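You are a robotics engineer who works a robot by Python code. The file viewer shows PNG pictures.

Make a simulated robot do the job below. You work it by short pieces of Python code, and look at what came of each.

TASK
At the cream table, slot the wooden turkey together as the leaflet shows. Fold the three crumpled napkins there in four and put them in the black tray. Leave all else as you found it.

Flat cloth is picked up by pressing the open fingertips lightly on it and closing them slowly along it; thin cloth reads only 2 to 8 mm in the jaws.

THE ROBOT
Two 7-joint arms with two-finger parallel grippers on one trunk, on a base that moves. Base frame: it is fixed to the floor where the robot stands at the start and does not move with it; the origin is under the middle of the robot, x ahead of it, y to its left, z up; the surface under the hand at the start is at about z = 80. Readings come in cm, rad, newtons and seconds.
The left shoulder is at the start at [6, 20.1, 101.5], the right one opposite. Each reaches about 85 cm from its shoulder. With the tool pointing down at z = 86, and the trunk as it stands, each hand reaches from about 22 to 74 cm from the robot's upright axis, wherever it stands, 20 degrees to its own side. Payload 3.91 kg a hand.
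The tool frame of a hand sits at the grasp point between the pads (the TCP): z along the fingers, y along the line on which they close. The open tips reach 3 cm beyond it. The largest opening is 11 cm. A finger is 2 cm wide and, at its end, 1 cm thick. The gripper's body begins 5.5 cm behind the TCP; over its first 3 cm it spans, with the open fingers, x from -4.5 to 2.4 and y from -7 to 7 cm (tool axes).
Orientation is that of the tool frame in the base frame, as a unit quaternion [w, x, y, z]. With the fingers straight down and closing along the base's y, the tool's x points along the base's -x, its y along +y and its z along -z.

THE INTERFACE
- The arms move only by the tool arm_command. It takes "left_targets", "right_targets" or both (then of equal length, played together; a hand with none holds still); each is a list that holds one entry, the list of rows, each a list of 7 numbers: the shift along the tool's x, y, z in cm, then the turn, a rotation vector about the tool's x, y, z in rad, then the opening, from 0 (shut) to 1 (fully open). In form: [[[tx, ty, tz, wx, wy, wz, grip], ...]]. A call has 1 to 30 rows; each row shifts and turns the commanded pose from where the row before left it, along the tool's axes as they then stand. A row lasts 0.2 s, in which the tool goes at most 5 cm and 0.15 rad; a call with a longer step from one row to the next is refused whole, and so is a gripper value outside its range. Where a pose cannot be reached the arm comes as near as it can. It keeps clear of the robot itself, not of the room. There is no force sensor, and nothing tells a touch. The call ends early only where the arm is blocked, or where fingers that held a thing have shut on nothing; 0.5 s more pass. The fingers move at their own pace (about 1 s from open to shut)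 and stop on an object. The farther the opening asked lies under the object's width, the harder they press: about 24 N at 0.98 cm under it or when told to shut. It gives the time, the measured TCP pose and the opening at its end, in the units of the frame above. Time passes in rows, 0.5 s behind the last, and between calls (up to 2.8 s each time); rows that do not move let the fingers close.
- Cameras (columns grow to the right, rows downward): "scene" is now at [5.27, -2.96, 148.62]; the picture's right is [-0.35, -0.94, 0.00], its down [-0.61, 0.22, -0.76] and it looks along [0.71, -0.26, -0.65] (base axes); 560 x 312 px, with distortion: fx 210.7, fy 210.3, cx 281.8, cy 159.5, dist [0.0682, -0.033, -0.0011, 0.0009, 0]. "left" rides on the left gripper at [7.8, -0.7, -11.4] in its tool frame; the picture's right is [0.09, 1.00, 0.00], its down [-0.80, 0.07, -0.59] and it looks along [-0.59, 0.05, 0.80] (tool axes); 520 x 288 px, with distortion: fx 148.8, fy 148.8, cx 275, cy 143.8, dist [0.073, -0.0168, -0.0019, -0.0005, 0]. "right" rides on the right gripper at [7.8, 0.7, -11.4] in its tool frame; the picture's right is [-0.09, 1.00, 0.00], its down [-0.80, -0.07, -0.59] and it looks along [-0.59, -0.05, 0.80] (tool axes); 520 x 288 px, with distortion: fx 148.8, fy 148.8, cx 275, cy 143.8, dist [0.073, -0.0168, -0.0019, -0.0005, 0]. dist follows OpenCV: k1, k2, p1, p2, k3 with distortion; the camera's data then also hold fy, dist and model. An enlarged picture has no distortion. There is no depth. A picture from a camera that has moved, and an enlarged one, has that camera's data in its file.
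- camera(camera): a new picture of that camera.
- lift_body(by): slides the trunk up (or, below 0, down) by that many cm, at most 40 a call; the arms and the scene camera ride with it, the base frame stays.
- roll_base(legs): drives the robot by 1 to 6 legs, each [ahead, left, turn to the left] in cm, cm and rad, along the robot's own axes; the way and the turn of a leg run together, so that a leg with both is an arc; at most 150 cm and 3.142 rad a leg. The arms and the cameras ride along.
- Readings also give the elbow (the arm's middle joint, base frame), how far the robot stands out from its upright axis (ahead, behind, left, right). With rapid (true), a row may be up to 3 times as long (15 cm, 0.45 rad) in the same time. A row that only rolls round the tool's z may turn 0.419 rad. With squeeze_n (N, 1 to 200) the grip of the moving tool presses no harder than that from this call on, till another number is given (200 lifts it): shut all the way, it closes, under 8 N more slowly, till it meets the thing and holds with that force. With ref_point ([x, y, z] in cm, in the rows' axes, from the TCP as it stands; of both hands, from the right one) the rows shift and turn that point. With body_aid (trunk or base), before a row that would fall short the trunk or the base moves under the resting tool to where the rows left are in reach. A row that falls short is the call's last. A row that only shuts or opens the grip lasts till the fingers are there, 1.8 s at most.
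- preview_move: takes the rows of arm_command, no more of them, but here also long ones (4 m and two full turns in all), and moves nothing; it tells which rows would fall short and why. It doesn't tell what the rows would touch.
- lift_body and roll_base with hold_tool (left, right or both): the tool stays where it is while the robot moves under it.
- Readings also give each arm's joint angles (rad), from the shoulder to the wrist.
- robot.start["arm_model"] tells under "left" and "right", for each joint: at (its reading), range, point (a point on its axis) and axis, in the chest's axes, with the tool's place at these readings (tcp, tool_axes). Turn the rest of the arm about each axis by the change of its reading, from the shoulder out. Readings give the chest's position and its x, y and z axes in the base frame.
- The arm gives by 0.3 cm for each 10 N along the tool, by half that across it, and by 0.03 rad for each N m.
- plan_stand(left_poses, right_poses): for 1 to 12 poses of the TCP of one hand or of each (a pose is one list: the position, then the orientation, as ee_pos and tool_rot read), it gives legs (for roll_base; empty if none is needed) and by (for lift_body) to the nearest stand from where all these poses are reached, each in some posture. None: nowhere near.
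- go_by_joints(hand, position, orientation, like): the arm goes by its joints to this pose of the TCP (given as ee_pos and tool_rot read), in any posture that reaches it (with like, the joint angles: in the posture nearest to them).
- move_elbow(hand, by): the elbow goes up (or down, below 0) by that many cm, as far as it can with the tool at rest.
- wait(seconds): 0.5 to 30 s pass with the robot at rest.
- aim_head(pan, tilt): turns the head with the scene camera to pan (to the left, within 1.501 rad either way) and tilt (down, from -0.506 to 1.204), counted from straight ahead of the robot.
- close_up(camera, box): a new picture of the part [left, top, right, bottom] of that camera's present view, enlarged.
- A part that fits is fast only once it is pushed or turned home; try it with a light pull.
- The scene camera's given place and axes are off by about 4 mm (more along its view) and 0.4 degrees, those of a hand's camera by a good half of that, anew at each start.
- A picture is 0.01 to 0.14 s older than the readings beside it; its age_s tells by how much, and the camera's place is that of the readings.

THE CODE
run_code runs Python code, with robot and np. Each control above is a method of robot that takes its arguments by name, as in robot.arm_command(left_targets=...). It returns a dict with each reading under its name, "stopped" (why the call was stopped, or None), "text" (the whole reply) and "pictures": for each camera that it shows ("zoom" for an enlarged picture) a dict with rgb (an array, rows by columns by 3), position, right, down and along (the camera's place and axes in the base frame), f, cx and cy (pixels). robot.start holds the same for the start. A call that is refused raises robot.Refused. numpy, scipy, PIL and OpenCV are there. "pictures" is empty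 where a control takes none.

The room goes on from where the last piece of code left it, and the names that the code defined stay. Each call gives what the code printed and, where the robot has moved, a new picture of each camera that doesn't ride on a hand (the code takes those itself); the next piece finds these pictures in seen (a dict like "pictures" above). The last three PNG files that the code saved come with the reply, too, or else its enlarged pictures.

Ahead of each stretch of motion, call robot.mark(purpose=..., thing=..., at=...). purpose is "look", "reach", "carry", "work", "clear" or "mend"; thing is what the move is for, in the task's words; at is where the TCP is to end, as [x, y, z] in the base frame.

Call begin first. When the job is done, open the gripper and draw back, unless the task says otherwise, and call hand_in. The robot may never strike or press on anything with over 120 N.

Request:
begin()

```text
The code runs in /workdir/runs/start0.
t: 0.0
left_ee_pos: [40.69, 36.87, 115.25]
left_tool_rot: [-0.002, -0.001, 1.0, 0.0]
left_finger_gap: 10.99
left_joint angles: [0.035, 0.115, -0.091, 1.314, -0.339, 1.663, -0.164]
left_elbow: [9.9, 31.8, 133.0]
right_ee_pos: [43.34, -35.41, 95.26]
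right_tool_rot: [-0.001, 0.0, 1.0, 0.001]
right_finger_gap: 10.99
right_joint angles: [0.049, 0.316, -0.25, 1.709, -0.298, 1.045, -0.143]
right_elbow: [16.5, -31.6, 131.5]
trunk travel left (down, up): [-45.9, 13.1]
robot x, y, heading: [-0.13, 0.23, 0.003]
stands out: [48.0, 29.0, 44.0, 42.0]
chest position: [0.15, 0.0, 101.49]
chest axes: [[1.0, 0.0, -0.0015], [0.0, 1.0, 0.0], [0.0015, 0.0, 1.0]]
head pan, tilt: [-0.354, 0.705]
at 0 s; pictures: scene
```

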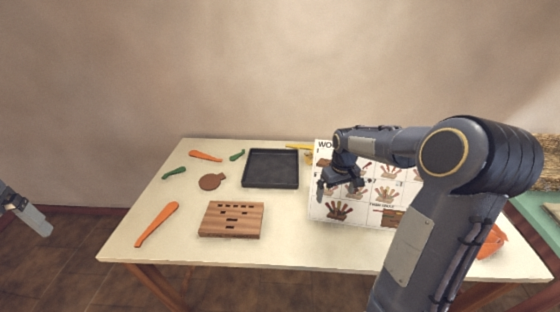

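```python
print(robot.start.keys())
print(robot.start['text'])
print(robot.start['arm_model'])
for k,v in robot.start['pictures'].items():
    print(k, {a:(b if a!='rgb' else b.shape) for a,b in v.items()})
from PIL import Image
def save(p,name,scale=1):
    im=Image.fromarray(p['rgb'])
    if scale!=1: im=im.resize((int(im.width*scale),int(im.height*scale)),Image.LANCZOS)
    im.save(name)
r=robot.camera(camera='right'); save(r['pictures']['right'],'r0.png',2)
R0=r['pictures']['right']
r=robot.camera(camera='left'); save(r['pictures']['left'],'l0.png',2)
L0=r['pictures']['left']
r=robot.close_up(camera='scene',box=[130,130,330,260]); save(r['pictures']['zoom'],'z0.png')
Z0=r['pictures']['zoom']
print({a:(b if a!='rgb' else b.shape) for a,b in Z0.items()})
print(r['text'])
```

```text
dict_keys(['stopped', 'text', 't', 'left_ee_pos', 'left_tool_rot', 'left_finger_gap', 'left_joint angles', 'left_elbow', 'right_ee_pos', 'right_tool_rot', 'right_finger_gap', 'right_joint angles', 'right_elbow', 'trunk travel left (down, up)', 'robot x, y, heading', 'stands out', 'chest position', 'chest axes', 'head pan, tilt', 'pictures', 'arm_model'])
t: 0.0
left_ee_pos: [40.69, 36.87, 115.25]
left_tool_rot: [-0.002, -0.001, 1.0, 0.0]
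left_finger_gap: 10.99
left_joint angles: [0.035, 0.115, -0.091, 1.314, -0.339, 1.663, -0.164]
left_elbow: [9.9, 31.8, 133.0]
right_ee_pos: [43.34, -35.41, 95.26]
right_tool_rot: [-0.001, 0.0, 1.0, 0.001]
right_finger_gap: 10.99
right_joint angles: [0.049, 0.316, -0.25, 1.709, -0.298, 1.045, -0.143]
right_elbow: [16.5, -31.6, 131.5]
trunk travel left (down, up): [-45.9, 13.1]
robot x, y, heading: [-0.13, 0.23, 0.003]
stands out: [48.0, 29.0, 44.0, 42.0]
chest position: [0.15, 0.0, 101.49]
chest axes: [[1.0, 0.0, -0.0015], [0.0, 1.0, 0.0], [0.0015, 0.0, 1.0]]
head pan, tilt: [-0.354, 0.705]
{'left': {'at': [0.0356, 0.11572, -0.09041, 1.31336, -0.33772, 1.66365, -0.16354], 'range': [[-2.25147, 2.25147], [-1.46608, 2.05949], [-2.56563, 2.56563], [0.03491, 2.6529], [-2.86234, 2.86234], [-2.00713, 2.00713], [-3.00197, 3.00197]], 'point': [[5.87, 14.62, -15.09], [5.85, 20.14, 0.03], [7.0, 23.63, 9.48], [9.7, 31.78, 31.53], [19.51, 33.42, 32.45], [40.34, 36.89, 34.42], [40.34, 36.88, 27.42]], 'axis': [[-0.0014, 0.3429, 0.9394], [-0.0351, 0.9388, -0.3427], [-0.114, -0.3445, -0.9319], [-0.1247, 0.9355, -0.3306], [-0.9822, -0.1636, -0.0926], [-0.1642, 0.9864, -0.0007], [0.0001, 0.0007, 1.0]], 'slides': [False, False, False, False, False, False, False], 'tcp': [40.34, 36.87, 13.92], 'tool_axes': [[-1.0, -0.0015, 0.0001], [-0.0015, 1.0, -0.0007], [-0.0001, -0.0007, -1.0]]}, 'right': {'at': [0.04887, 0.3159, -0.24976, 1.70938, -0.29775, 1.04545, -0.14382], 'range': [[-2.25147, 2.25147], [-1.46608, 2.05949], [-2.56563, 2.56563], [0.03491, 2.6529], [-2.86234, 2.86234], [-2.00713, 2.00713], [-3.00197, 3.00197]], 'point': [[5.87, -14.62, -15.09], [5.85, -20.14, 0.03], [8.98, -23.59, 9.04], [16.29, -31.64, 30.05], [24.85, -32.86, 25.05], [43.03, -35.46, 14.43], [43.04, -35.45, 7.43]], 'axis':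 [[0.0014, 0.3429, -0.9394], [0.0484, 0.9382, 0.3426], [0.309, -0.3402, 0.8881], [0.2817, 0.9247, 0.2562], [0.857, -0.1224, -0.5006], [0.1427, 0.9898, 0.0023], [0.0013, 0.0021, -1.0]], 'slides': [False, False, False, False, False, False, False], 'tcp': [43.05, -35.42, -6.07], 'tool_axes': [[-1.0, -0.0006, -0.0013], [-0.0006, 1.0, 0.0021], [0.0013, 0.0021, -1.0]]}}
scene {'position': array([  5.27,  -2.96, 148.62]), 'right': array([-3.463e-01, -9.381e-01,  5.000e-04]), 'down': array([-0.6086,  0.2243, -0.7611]), 'along': array([ 0.7139, -0.2639, -0.6486]), 'f': 210.7, 'cx': 281.8, 'cy': 159.5, 'fy': 210.3, 'dist': array([ 0.0682, -0.033 , -0.0011,  0.0009,  0.    ]), 'model': 'radial', 'age_s': 0.043, 'rgb': (312, 560, 3)}
right {'position': array([ 35.54, -34.84, 106.71]), 'right': array([0.0875, 0.9962, 0.0015]), 'down': array([ 0.8029, -0.0714,  0.5919]), 'along': array([ 0.5897, -0.0506, -0.8061]), 'f': 148.8, 'cx': 275.0, 'cy': 143.8, 'fy': 148.8, 'dist': array([ 0.073 , -0.0168, -0.0019, -0.0005,  0.    ]), 'model': 'radial', 'age_s': 0.038, 'rgb': (288, 520, 3)}
left {'position': array([ 32.99,  36.24, 126.67]), 'right': array([-8.95e-02,  9.96e-01, -6.00e-04]), 'down': array([0.8035, 0.0726, 0.5909]), 'along': array([ 0.5886,  0.0524, -0.8067]), 'f': 148.8, 'cx': 275.0, 'cy': 143.8, 'fy': 148.8, 'dist': array([ 0.073 , -0.0168, -0.0019, -0.0005,  0.    ]), 'model': 'radial', 'age_s': 0.041, 'rgb': (288, 520, 3)}
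{'position': array([  5.27,  -2.96, 148.62]), 'right': array([-3.463e-01, -9.381e-01,  5.000e-04]), 'down': array([-0.6086,  0.2243, -0.7611]), 'along': array([ 0.7139, -0.2639, -0.6486]), 'f': 510.9, 'cx': 401.4, 'cy': 71.1, 'age_s': 0.043, 'rgb': (312, 560, 3)}
2.42 times; it has an f, cx and cy of its own
at 0 s; pictures: r0.png, l0.png, z0.png
```

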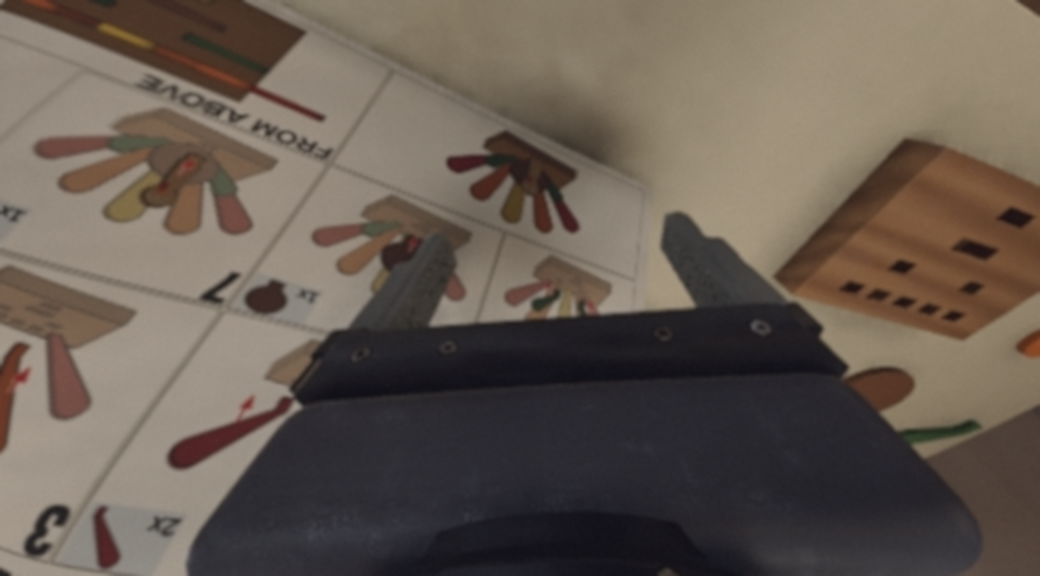

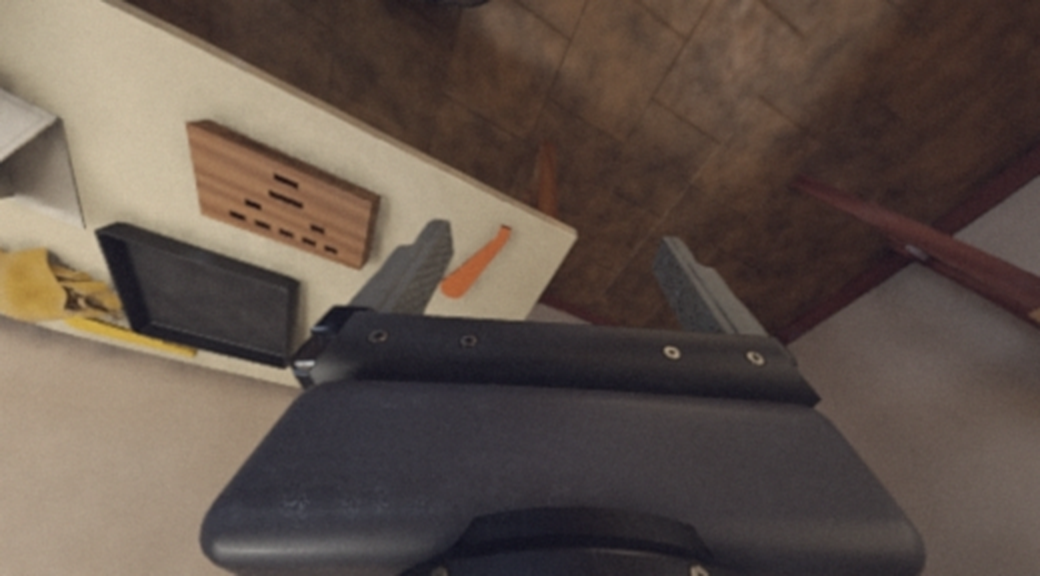

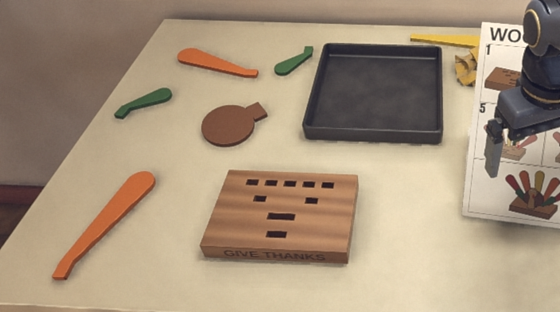

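```python
def zoom(cam,box,name,scale=1):
    r=robot.close_up(camera=cam,box=box); p=r['pictures']['zoom']; save(p,name,scale); return p
zoom('scene',[295,130,435,235],'z1.png',2)
zoom('scene',[420,120,560,312],'z2.png',2)
p=zoom('right',[0,0,340,288],'z3.png',2)
Image.open('z3.png').rotate(180).save('z3.png')
```

```text
at 0 s; pictures: z1.png, z2.png, z3.png
```

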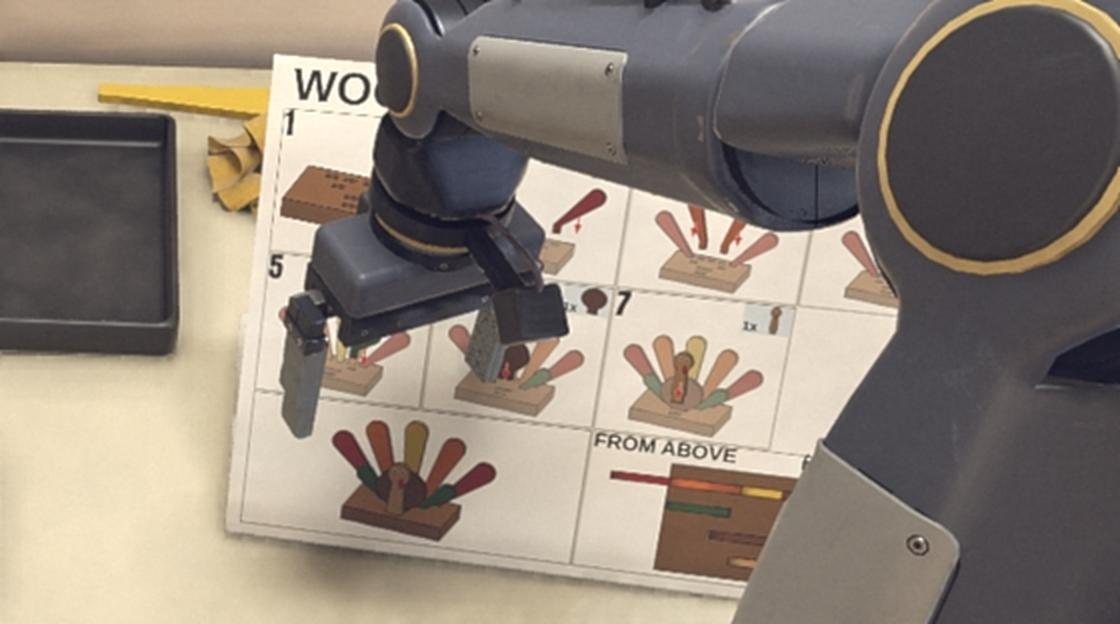

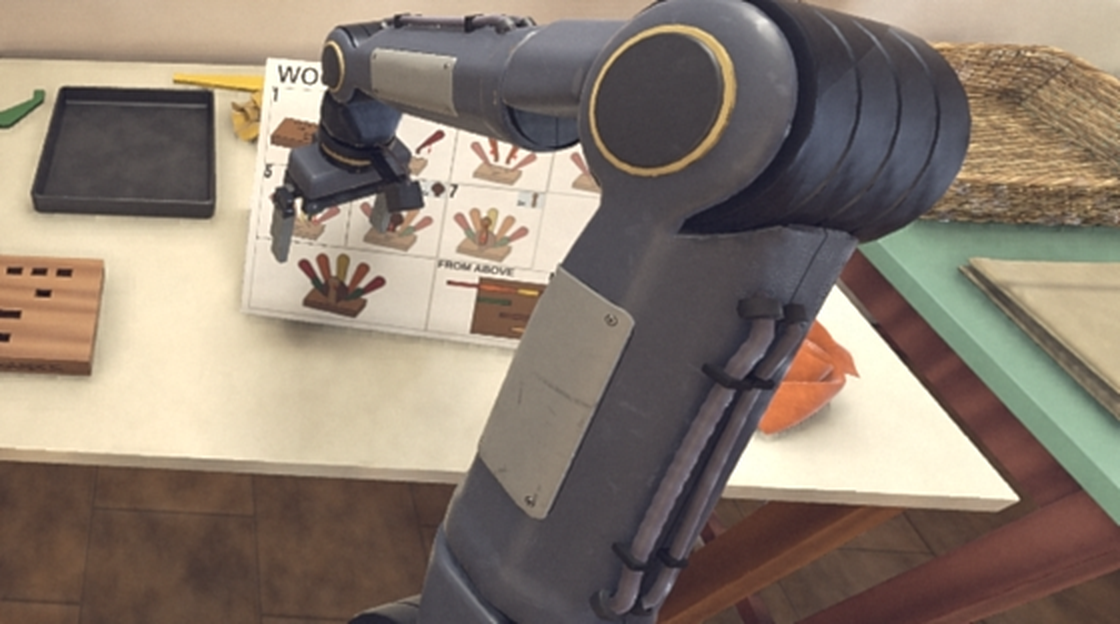

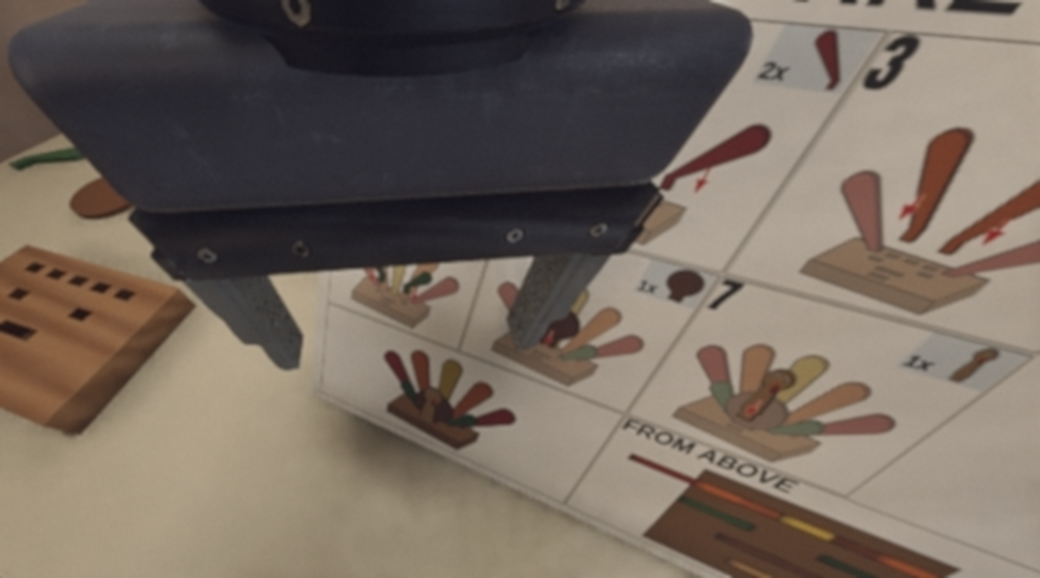

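```python
import cv2
from scipy.spatial.transform import Rotation as Rot
np.set_printoptions(precision=2,suppress=True,linewidth=150)
def Kd(p):
    K=np.array([[p['f'],0,p['cx']],[0,p.get('fy',p['f']),p['cy']],[0,0,1.]])
    d=np.array(p.get('dist',np.zeros(5)),float)
    return K,d
def ray(p,u,v):
    K,d=Kd(p)
    x,y=cv2.undistortPointsIter(np.array([[[u,v]]],float),K,d,None,None,(3,50,1e-9))[0,0]
    r=np.array(p['right'])*x+np.array(p['down'])*y+np.array(p['along'])
    return r/np.linalg.norm(r)
def hit(p,u,v,z=80):
    r=ray(p,u,v); o=np.array(p['position']); return o+r*(z-o[2])/r[2]
def proj(p,P):
    K,d=Kd(p); P=np.atleast_2d(np.array(P,float))-np.array(p['position'])
    c=np.stack([P@np.array(p['right']),P@np.array(p['down']),P@np.array(p['along'])],1)
    uv,_=cv2.projectPoints(c.reshape(-1,1,3),np.zeros(3),np.zeros(3),K,d)
    return uv.reshape(-1,2)
def tri(obs):
    A=np.zeros((3,3));b=np.zeros(3)
    for p,u,v in obs:
        r=ray(p,u,v);M=np.eye(3)-np.outer(r,r);A+=M;b+=M@np.array(p['position'])
    X=np.linalg.solve(A,b)
    return X,[np.linalg.norm(proj(p,X)[0]-[u,v]) for p,u,v in obs]
S0=robot.start['pictures']['scene']
for n,(u,v) in dict(fl=(96,258),bl=(182,138),fr=(554,279),lb=(309,221),lt=(314,139)).items():
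    print(n,hit(S0,u,v))
print(tri([(S0,96,258),(L0,577/2,234/2)]))
print(tri([(Z0,201,246),(L0,381/2,196/2)]))
print(tri([(Z0,357,176),(L0,203/2,213/2),(R0,777/2,277/2)]))
print(tri([(Z0,463,213),(R0,648/2,185/2)]))
```

```text
fl [55.83 41.18 80.  ]
bl [117.64  15.3   80.  ]
fr [  0.58 -88.05  80.  ]
lb [ 44.13 -28.12  80.  ]
lt [ 91.29 -54.15  80.  ]
(array([57.15, 43.01, 77.35]), [np.float64(2.1729029003995066), np.float64(1.6553087715593966)])
(array([52.85, 10.94, 79.75]), [np.float64(6.269001580881908), np.float64(2.7429242776484046)])
(array([ 56.04, -13.82,  81.71]), [np.float64(4.325351365817513), np.float64(2.680300366982429), np.float64(6.15043643110785)])
(array([ 44.24, -27.44,  81.79]), [np.float64(0.8464772704672022), np.float64(0.7732620788061769)])
at 0 s; pictures: none, as the robot has not moved
```

```python
Z1=zoom('scene',[295,130,435,235],'z1.png',2)
def h2(u): return (u+0.5)/2-0.5
pts={'bl':((226,532),(648,185)),'line_bot':((572,565),(390,72)),'cross':((592,428),(333,165)),'c7':((614,289),(226,310)),'redtip':((611,474),(323,118)),'tred':((486,472),(450,163))}
for n,(a,b) in pts.items():
    print(n,tri([(Z1,h2(a[0]),h2(a[1])),(R0,h2(b[0]),h2(b[1]))]))
zoom('left',[60,40,320,200],'z2.png',2)
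zoom('scene',[180,185,280,250],'z3.png',2)
```

```text
bl (array([ 44.34, -27.32,  81.1 ]), [np.float64(0.3307457331929229), np.float64(0.2422461294345686)])
line_bot (array([ 35.22, -46.03,  80.74]), [np.float64(1.958129699561081), np.float64(2.070467398238828)])
cross (array([ 39.34, -48.27,  87.9 ]), [np.float64(2.9656594162018033), np.float64(3.6576876452704505)])
c7 (array([ 43.91, -51.44,  94.83]), [np.float64(1.912047518810594), np.float64(2.275308735119106)])
redtip (array([ 37.18, -48.68,  85.99]), [np.float64(2.3292497391292497), np.float64(2.8865876729859266)])
tred (array([ 39.97, -41.85,  86.08]), [np.float64(1.3984954632393152), np.float64(1.4107139406860285)])
at 0 s; pictures: z1.png, z2.png, z3.png
```

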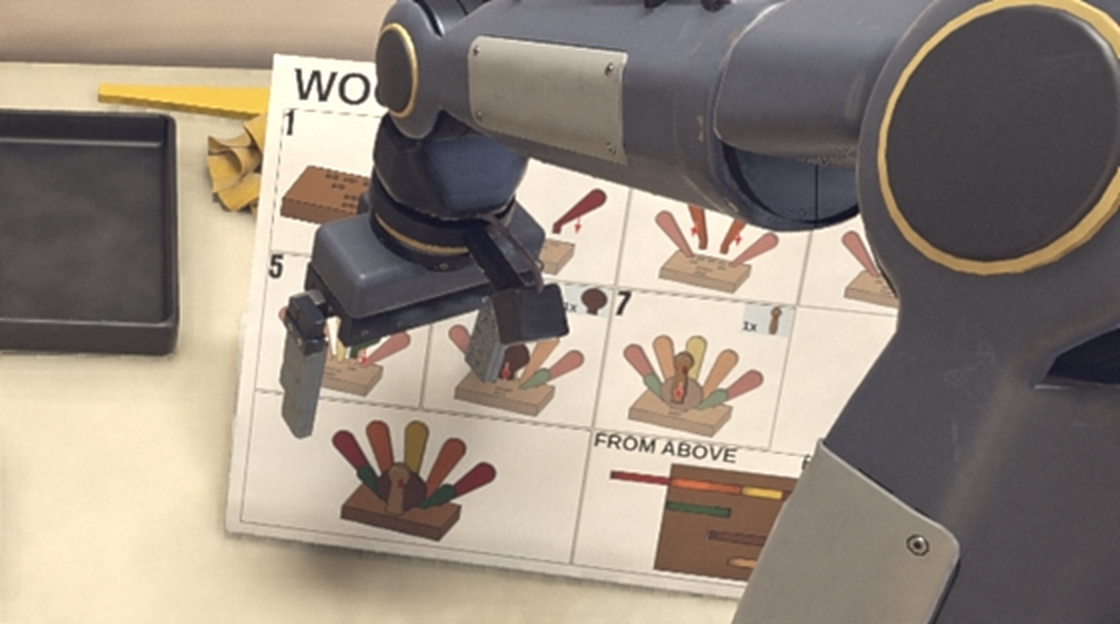

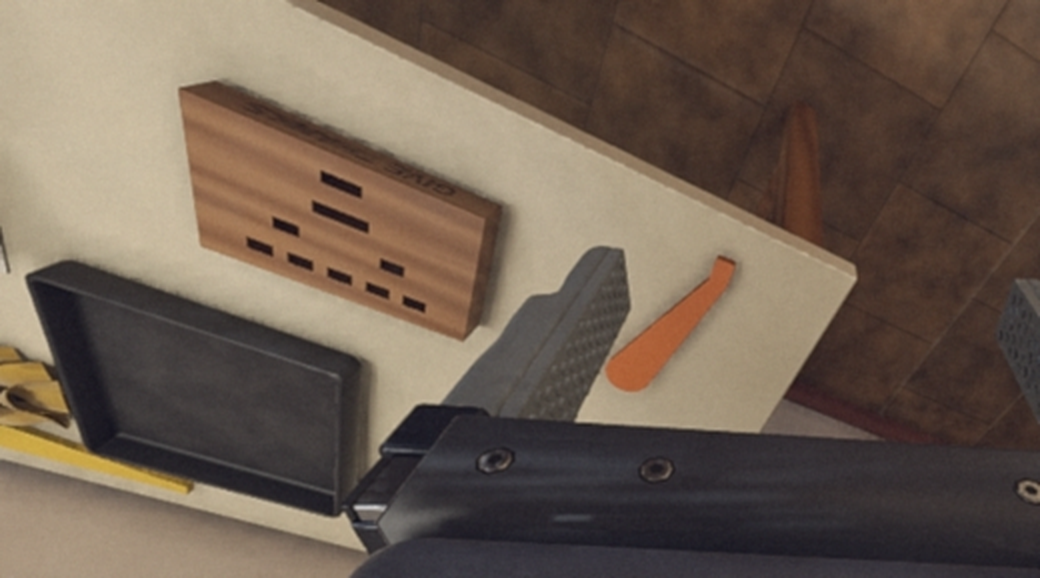

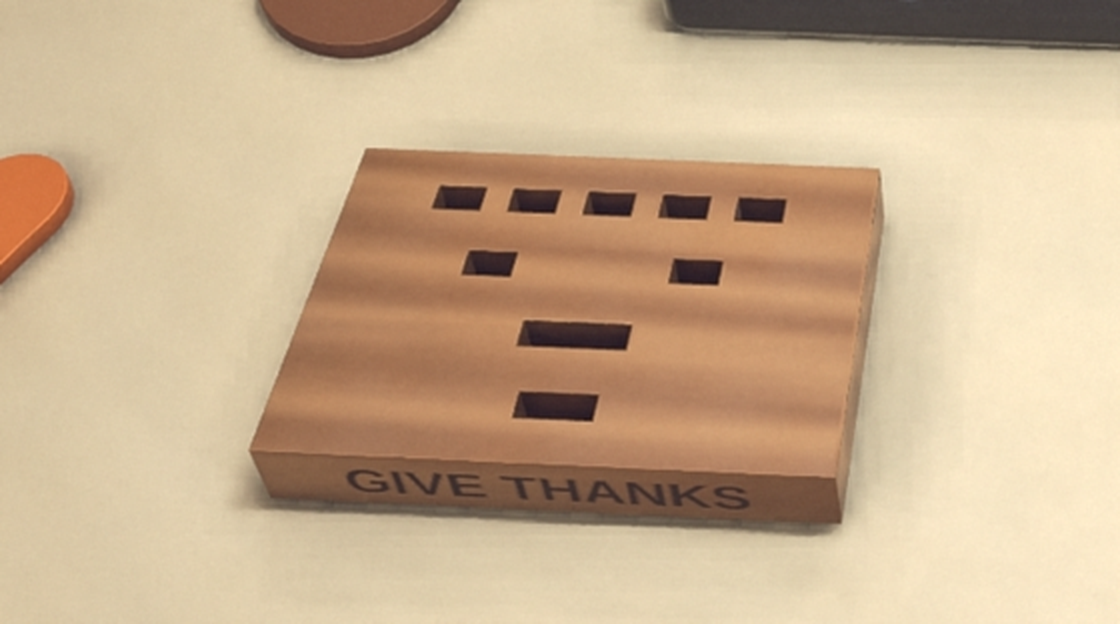

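```python
ZL=zoom('left',[60,40,320,200],'z2.png',2)
ZB=zoom('scene',[180,185,280,250],'z3.png',2)
pts={'nl':((250,450),(481,217)),'nr':((836,478),(180,90)),'fl':((366,149),(464,339)),'fr':((879,169),(201,245)),'nlb':((272,497),(501,205)),'nrb':((841,522),(219,82)),
's_head':((556,406),(341,184)),'s_body':((575,335),(341,217)),'s3':((609,204),(339,276)),'s1':((460,198),(414,304)),'s5':((760,210),(260,246))}
for n,(a,b) in pts.items():
    print(n,tri([(ZB,h2(a[0]),h2(a[1])),(ZL,h2(b[0]),h2(b[1]))]))
import os
for f in ['z1.png','z2.png','z3.png']: os.remove(f)
```

```text
nl (array([52.35, 10.52, 81.9 ]), [np.float64(2.456059261405555), np.float64(1.0083135636924496)])
nr (array([44.37, -9.07, 81.64]), [np.float64(0.6238717604370365), np.float64(0.2825132709482487)])
fl (array([65.5 ,  5.25, 81.16]), [np.float64(2.524786218239787), np.float64(1.076519045283508)])
fr (array([ 57.1 , -14.43,  81.52]), [np.float64(0.15000113103239185), np.float64(0.09006528850101951)])
nlb (array([52.55, 10.58, 78.41]), [np.float64(2.2313495454593144), np.float64(0.8836089221599898)])
nrb (array([44.4 , -9.03, 78.39]), [np.float64(0.5898465092443695), np.float64(0.27132553657313163)])
s_head (array([50.56, -0.13, 81.67]), [np.float64(1.2483510534432376), np.float64(0.5529124152624078)])
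s_body (array([53.45, -1.33, 81.56]), [np.float64(0.9105299218499971), np.float64(0.4101865471714681)])
s3 (array([59.11, -3.71, 81.56]), [np.float64(0.5164793022984652), np.float64(0.24388732822364875)])
s1 (array([61.61,  1.9 , 81.37]), [np.float64(0.8601233072102323), np.float64(0.3833931717677857)])
s5 (array([56.73, -9.35, 81.56]), [np.float64(0.34575124557175196), np.float64(0.1742382578663772)])
at 0 s; pictures: 011_zoom.png, 012_zoom.png
```

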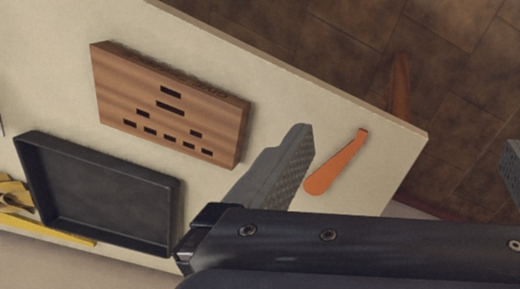

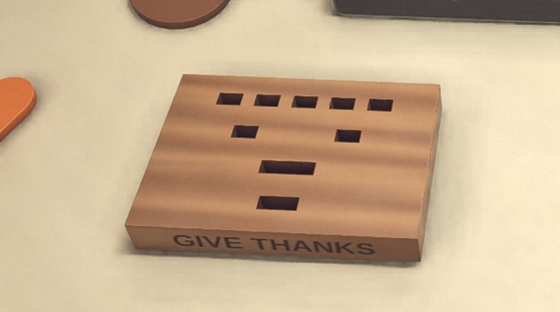

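```python
from scipy.spatial.transform import Slerp
from scipy.interpolate import PchipInterpolator
TH=-0.39
W=Rot.from_euler('z',TH)
tb=lambda p: W.apply(np.array(p,float))
bt=lambda p: W.inv().apply(np.array(p,float))
ST=dict(robot.start)
GR={'left':1.0,'right':1.0}
def upd(r):
    for k,v in r.items():
        if k not in('pictures',): ST[k]=v
    return r
def q2R(q): return Rot.from_quat([q[1],q[2],q[3],q[0]])
def R2q(R):
    q=R.as_quat(); return [float(q[3]),float(q[0]),float(q[1]),float(q[2])]
def pose(h):
    return bt(ST[h+'_ee_pos']), W.inv()*q2R(ST[h+'_tool_rot'])
def ori(z,y):
    z=np.array(z,float);z/=np.linalg.norm(z);y=np.array(y,float);y=y-z*(y@z);y/=np.linalg.norm(y)
    return Rot.from_matrix(np.stack([np.cross(y,z),y,z],1))
def down(yaw=0,pitch=0):
    # yaw deg about Z; pitch deg: fingers lean toward the (yawed) +X
    return Rot.from_euler('z',yaw,degrees=True)*Rot.from_euler('y',-pitch,degrees=True)*ori([0,0,-1],[0,1,0])
def tcam(p):
    q=dict(p)
    for k in('position','right','down','along'): q[k]=bt(p[k])
    return q
def dense(p0,R0,g0,wps,blend=3.0):
    P=[np.array(p0,float)];Rs=[R0];G=[g0]
    for w in wps:
        P.append(np.array(w[0],float) if w[0] is not None else P[-1]);Rs.append(w[1] if len(w)>1 and w[1] is not None else Rs[-1]);G.append(w[2] if len(w)>2 and w[2] is not None else G[-1])
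    return P,Rs,G
def seglen(P,Rs,v,w):
    return np.array([max(np.linalg.norm(P[i+1]-P[i])/v,(Rs[i].inv()*Rs[i+1]).magnitude()/w,1e-3) for i in range(len(P)-1)])
def sample(P,Rs,G,L,n,ease=True):
    s=np.r_[0,np.cumsum(L)];T=s[-1]
    u=np.arange(1,n+1)/n
    if ease and n>3:
        vv=np.minimum(1,np.minimum((np.arange(n)+1)/2.0,(n-np.arange(n))/2.5));u=np.cumsum(vv)/vv.sum()
    t=np.clip(u*T,0,T)
    P=np.array(P)
    pp=np.stack([np.interp(t,s,P[:,k]) for k in range(3)],1)
    rr=Slerp(s,Rot.concatenate(Rs))(t);gg=np.interp(t,s,G)
    return pp,rr,gg
def torows(p0,R0,pp,rr,gg):
    rows=[];p=np.array(p0);R=R0
    for i in range(len(pp)):
        d=R.inv().apply(pp[i]-p);wv=(R.inv()*rr[i]).as_rotvec()
        rows.append([float(x) for x in(*d,*wv,min(1,max(0,gg[i])))]);p=pp[i];R=rr[i]
    return rows
def okrows(rows): return all(np.linalg.norm(r[:3])<=4.98 and np.linalg.norm(r[3:6])<=0.149 for r in rows)
def plan(left=None,right=None,v=4.6,w=0.14,ease=True,start=None):
    D={}
    for h,wps in(('left',left),('right',right)):
        if wps:
            p0,R0=start[h] if start and h in start else pose(h)
            P,Rs,G=dense(p0,R0,GR[h],wps);D[h]=(p0,R0,P,Rs,G,seglen(P,Rs,v,w))
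    if len(D)==2 and len(D['left'][5])==len(D['right'][5]):
        L=np.maximum(D['left'][5],D['right'][5])
        for h in D: D[h]=D[h][:5]+(L,)
    T=max(d[5].sum() for d in D.values())
    n=int(np.ceil(T+(1.3 if ease and T>2 else 0)));n=max(n,1)
    while True:
        out={h:torows(d[0],d[1],*sample(d[2],d[3],d[4],d[5],n,ease)) for h,d in D.items()}
        if all(okrows(r) for r in out.values()): return out
        n+=1
def show(hs=('left','right')):
    for h in hs:
        p,R=pose(h);M=R.as_matrix()
        print(h,'p',p,'z',M[:,2],'y',M[:,1],'gap',ST[h+'_finger_gap'],'q',ST[h+'_joint angles'],'elb',bt(ST[h+'_elbow']))
def base():
    x,y,a=ST['robot x, y, heading'];p=bt([x,y,0]);return np.array([p[0],p[1],a-TH])
def runrows(out,**kw):
    n=len(next(iter(out.values())))
    k=int(np.ceil(n/30));m=int(np.ceil(n/k))
    for i in range(0,n,m):
        r=upd(robot.arm_command(**{h+'_targets':[rows[i:i+m]] for h,rows in out.items()},**kw))
        for h,rows in out.items(): GR[h]=rows[i:i+m][-1][6]
        if r['stopped']:
            print('STOPPED',r['stopped']);break
    return r
def move(left=None,right=None,v=4.6,w=0.14,ease=True,**kw):
    out=plan(left,right,v,w,ease)
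    r=runrows(out,**kw)
    for h,wps in(('left',left),('right',right)):
        if wps and wps[-1][0] is not None:
            e=pose(h)[0]-np.array(wps[-1][0])
            if np.linalg.norm(e)>0.4: print(h,'off by',e)
    return r
def prev(left=None,right=None):
    out=plan(left,right,4.9,0.148,False)
    n=len(next(iter(out.values())))
    if n>30:
        D={}
        for h,wps in(('left',left),('right',right)):
            if wps:
                p0,R0=pose(h);P,Rs,G=dense(p0,R0,GR[h],wps);D[h]=torows(p0,R0,P[1:],Rs[1:],G[1:])
        out=D
    r=robot.preview_move(**{h+'_targets':[rows] for h,rows in out.items()});print(n,'rows:',r['text']);return r
def mark(purpose,thing,at): robot.mark(purpose=purpose,thing=thing,at=[float(x) for x in tb(at)])
def cam(c):
    r=upd(robot.camera(camera=c));return tcam(r['pictures'][c])
def zoom(c,box,name=None,scale=2,rot=False):
    r=robot.close_up(camera=c,box=[int(b) for b in box]);p=tcam(r['pictures']['zoom'])
    if name:
        save(p,name,scale)
        if rot: Image.open(name).rotate(180).save(name)
    return p
show();print(base())
tgt=bt([24,-46,108])
prev(right=[(tgt,None)])
```

```text
left p [ 23.62  49.57 115.25] z [-0. -0. -1.] y [-0.38  0.92  0.  ] gap 10.99 q [0.035, 0.115, -0.091, 1.314, -0.339, 1.663, -0.164] elb [ -2.93  33.18 133.  ]
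right p [ 53.55 -16.27  95.26] z [-0.  0. -1.] y [-0.38  0.92  0.  ] gap 10.99 q [0.049, 0.316, -0.25, 1.709, -0.298, 1.045, -0.143] elb [ 27.27 -22.95 131.5 ]
[-0.21  0.16  0.39]
6 rows: every row is in reach
at 0 s; pictures: scene
```

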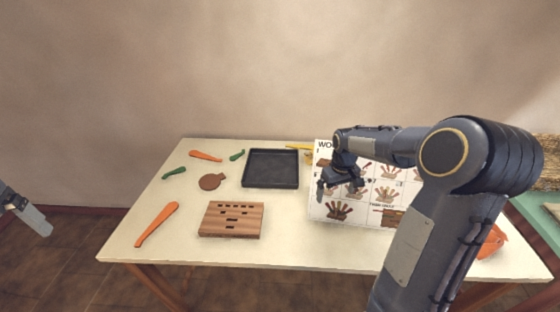

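```python
mark('look','leaflet',[24,-46,108])
move(right=[(tgt,None)])
upd(robot.roll_base(legs=[[0,0,-0.393]]))
upd(robot.aim_head(pan=-0.3,tilt=0.72))
show();print(base(),ST['stands out'])
S1=cam('scene');save(S1,'s.png',2)
```

```text
left p [ 40.54  37.   115.24] z [-0. -0. -1.] y [-0.01  1.   -0.  ] gap 10.99 q [0.035, 0.119, -0.091, 1.312, -0.337, 1.663, -0.162] elb [  9.84  31.83 133.  ]
right p [ 24.15 -45.92 108.  ] z [-0.  0. -1.] y [-0.01  1.    0.  ] gap 10.99 q [0.185, -0.257, -0.384, 1.758, -0.391, 1.438, -0.553] elb [ -2.34 -29.83 132.8 ]
[ 0.15 -0.03  0.  ] [45.0, 29.0, 44.0, 53.0]
at 4 s; pictures: scene, s.png
```

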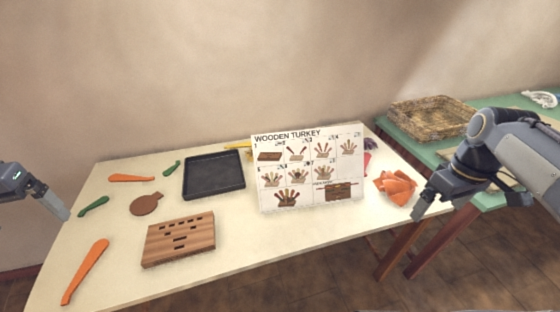

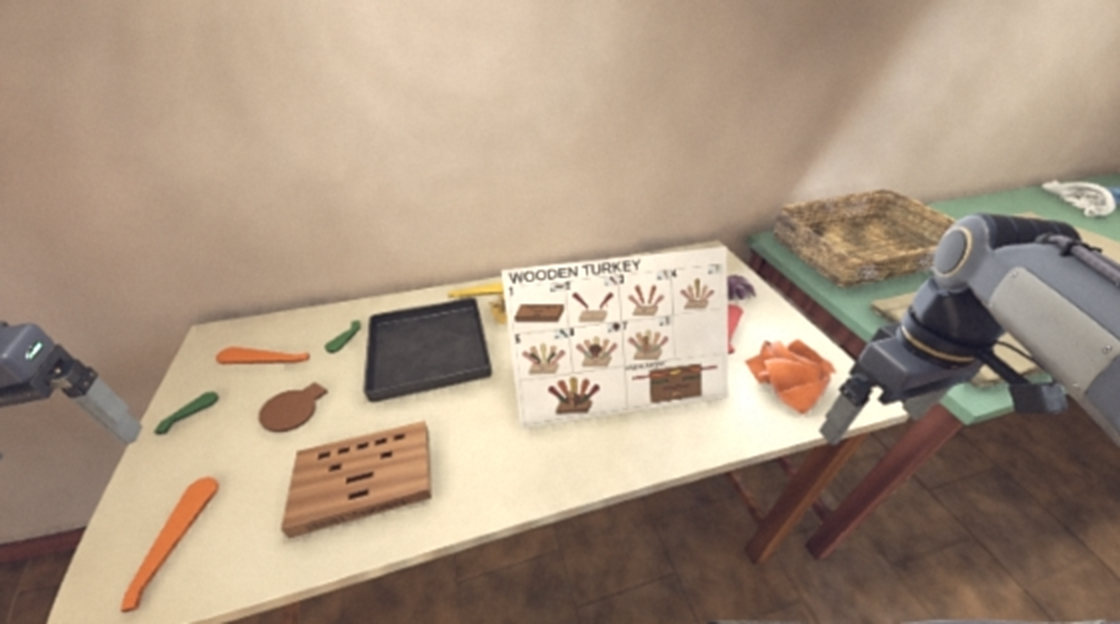

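```python
ZA=zoom('scene',[240,115,380,220],'a.png',2)
ZA2=zoom('scene',[250,135,320,180],'b.png',2)
ZA3=zoom('scene',[300,165,370,210],'c.png',2)
```

```text
at 4 s; pictures: a.png, b.png, c.png
```

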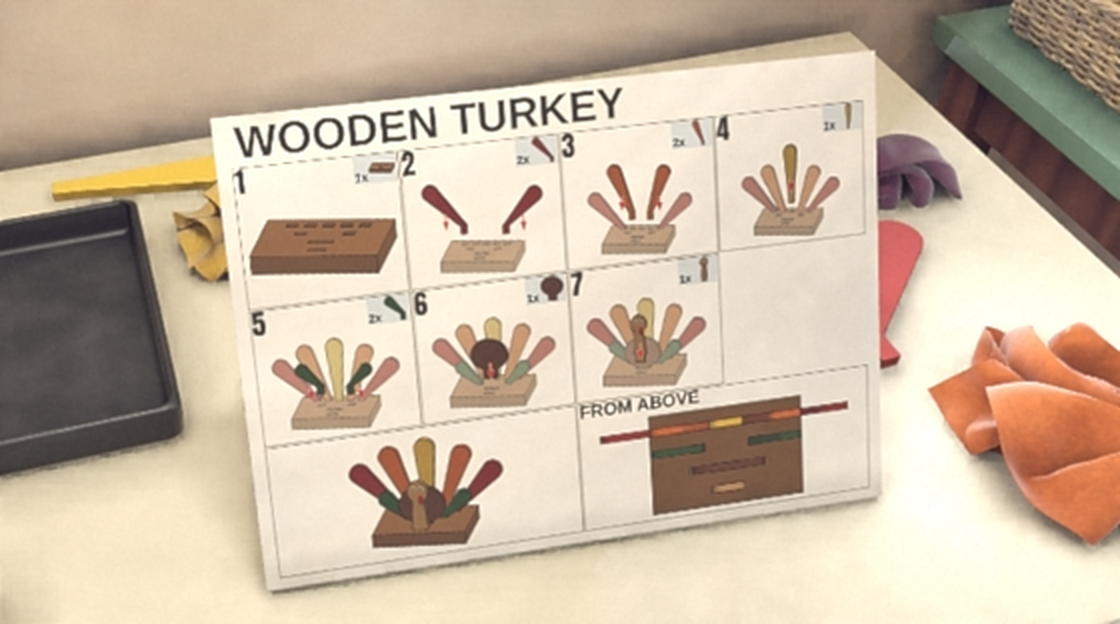

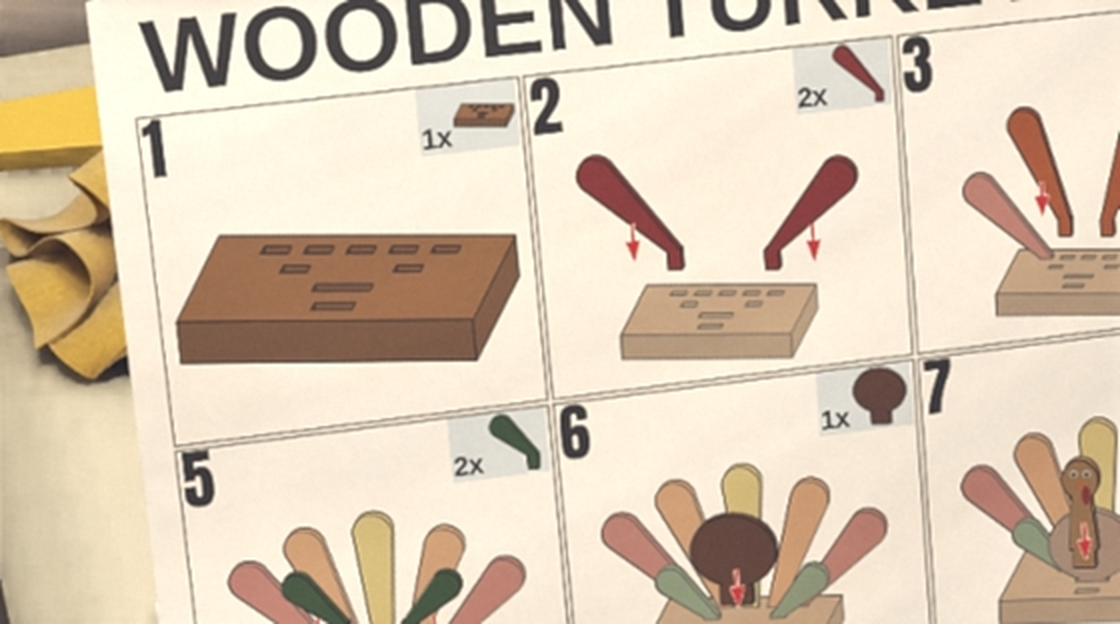

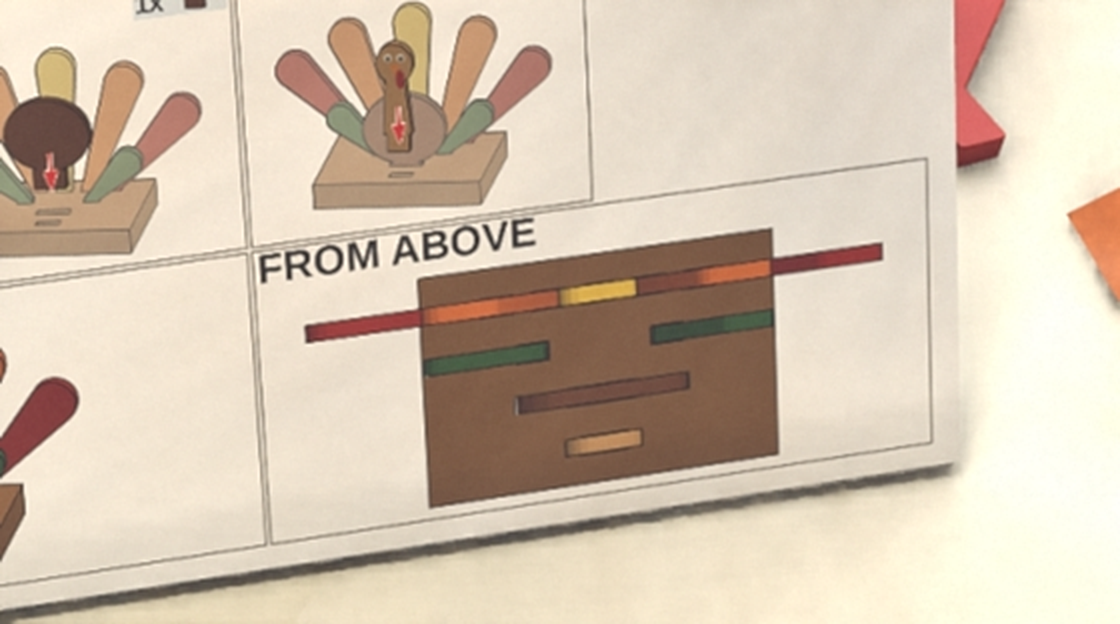

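```python
zoom('scene',[300,122,370,167],'a.png',2)
zoom('scene',[345,125,435,215],'b.png',2)
R1=cam('right');save(R1,'c.png',2);Image.open('c.png').rotate(180).save('c.png')
```

```text
at 4 s; pictures: a.png, b.png, c.png
```

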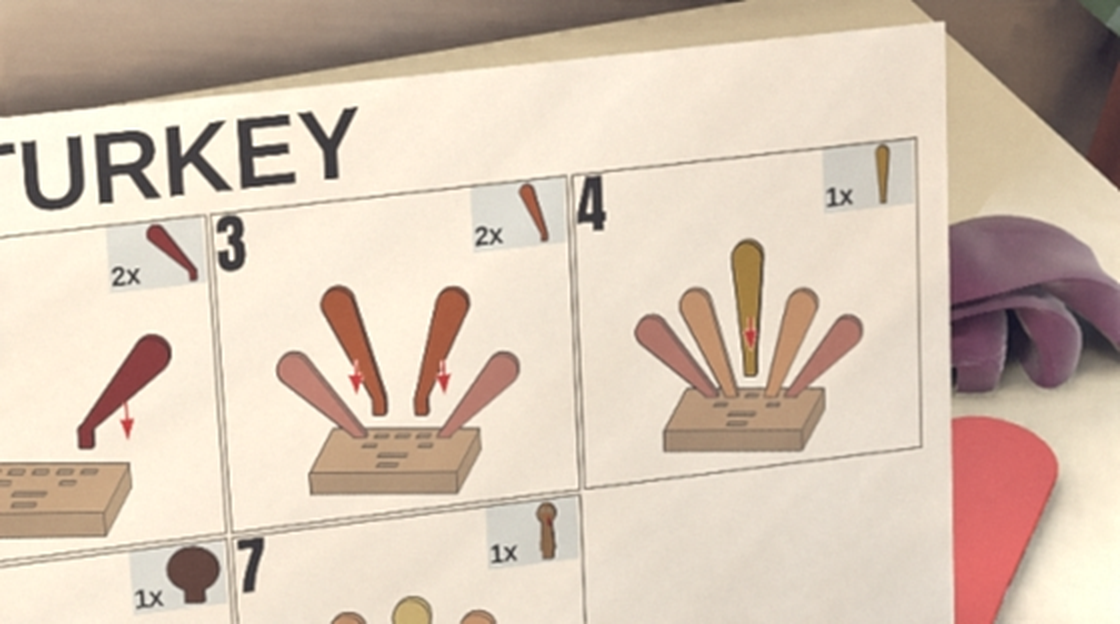

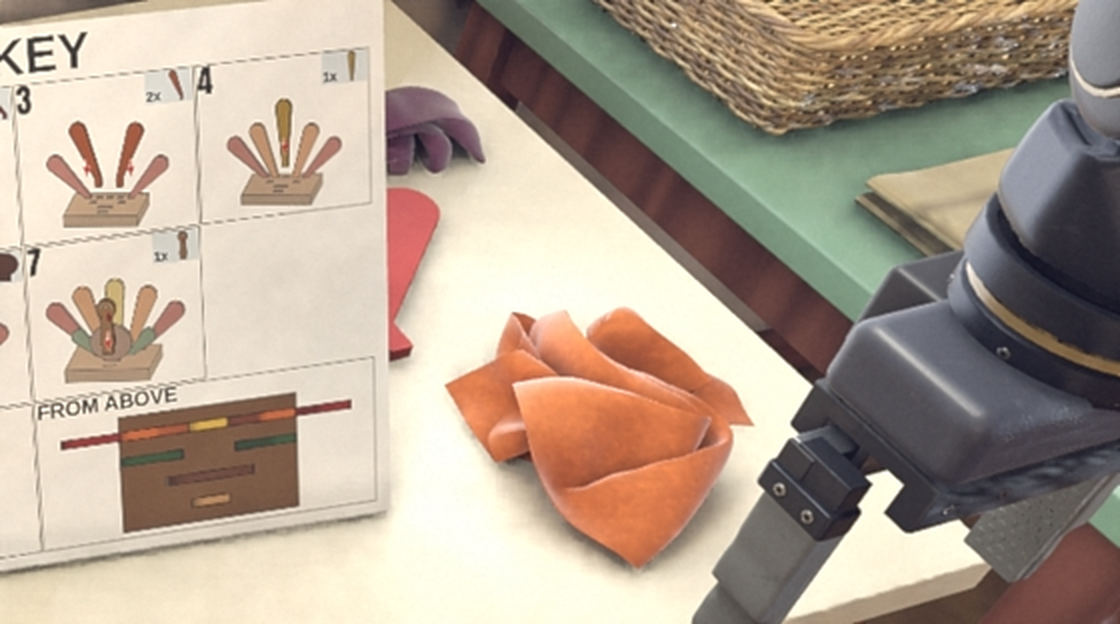

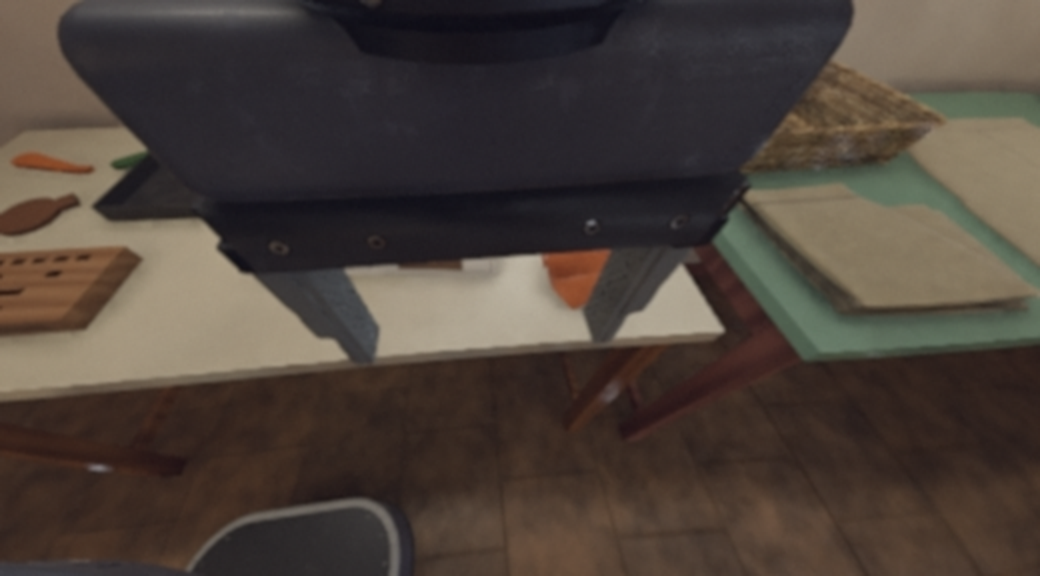

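```python
ZT=78.3
Z1t=tcam(Z1);R0t=tcam(R0);L0t=tcam(L0);S0t=tcam(S0);ZLt=tcam(ZL);ZBt=tcam(ZB);Z0t=tcam(Z0)
def H(p,u,v,z=None,s=2): return hit(p,(u+.5)/s-.5,(v+.5)/s-.5,ZT if z is None else z)
print('bl',tri([(ZA,h2(268),h2(590)),(R0t,h2(648),h2(185))]))
print('br',H(ZA,880,496,ZT+1),H(ZA,880,496,ZT+2.5),'bl',H(ZA,268,590,ZT+1),H(ZA,268,590,ZT+2.5))
# plane from points
P=bt(np.array([[44.34,-27.32,81.1],[35.22,-46.03,80.74],[39.34,-48.27,87.9],[43.91,-51.44,94.83],[39.97,-41.85,86.08]]))
print(P)
c=P.mean(0);n=np.linalg.svd(P-c)[2][2];print(n)
for u,v in[(268,590),(880,496),(211,118),(874,50)]:
    r=ray(ZA,h2(u),h2(v));o=ZA['position'];print(o+r*((c-o)@n)/(r@n))
for nme,(u,v) in dict(bl=(193,324),br=(720,240),fr=(905,418),f=(300,590)).items(): print(nme,H(S1,u,v))
print('fl',H(S0t,96,258,s=1))
for nme,(u,v) in dict(nl=(366,392),nr=(492,367),fr=(477,297),fl=(368,316)).items(): print('tray',nme,H(S1,u,v,ZT+3))
print('orange nap',H(S1,790,375,ZT+2),'purple',H(S1,738,287,ZT+2),'red',H(S1,735,315,ZT+1),H(S1,731,351,ZT+1),'yellow',H(S1,448,294,ZT+1),'ynap',H(S1,498,312,ZT+2))
zoom('left',[0,60,260,200],'a.png',2,True)
L1=cam('left');save(L1,'c.png',2);Image.open('c.png').rotate(180).save('c.png')
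zoom('scene',[50,140,260,312],'b.png',2)
```

```text
bl (array([51.41, -8.4 , 81.07]), [np.float64(0.39750041487980176), np.float64(0.2690793092629218)])
br [ 47.66 -50.59  79.3 ] [ 46.74 -49.55  80.8 ] bl [52.66 -8.52 79.3 ] [51.64 -8.39 80.8 ]
[[ 51.4   -8.41  81.1 ]
 [ 50.08 -29.18  80.74]
 [ 54.74 -29.69  87.9 ]
 [ 60.17 -30.88  94.83]
 [ 52.88 -23.51  86.08]]
[ 0.81 -0.05 -0.59]
[51.27 -8.35 81.33]
[ 47.54 -50.45  79.5 ]
[ 68.52 -10.37 105.21]
[ 65.12 -54.38 103.99]
bl [106.51  60.34  78.3 ]
br [103.82 -84.64  78.3 ]
fr [ 34.37 -80.82  78.3 ]
f [36.58 27.42 78.3 ]
fl [36.73 60.81 78.3 ]
tray nl [69.07 19.25 81.3 ]
tray nr [68.27 -5.81 81.3 ]
tray fr [93.46 -6.29 81.3 ]
tray fl [93.6  19.76 81.3 ]
orange nap [ 48.66 -65.53  80.3 ] purple [ 78.5  -73.44  80.3 ] red [ 69.74 -66.98  79.3 ] [ 59.1  -58.79  79.3 ] yellow [99.61  0.75 79.3 ] ynap [ 87.17 -10.46  80.3 ]
at 4 s; pictures: a.png, c.png, b.png
```

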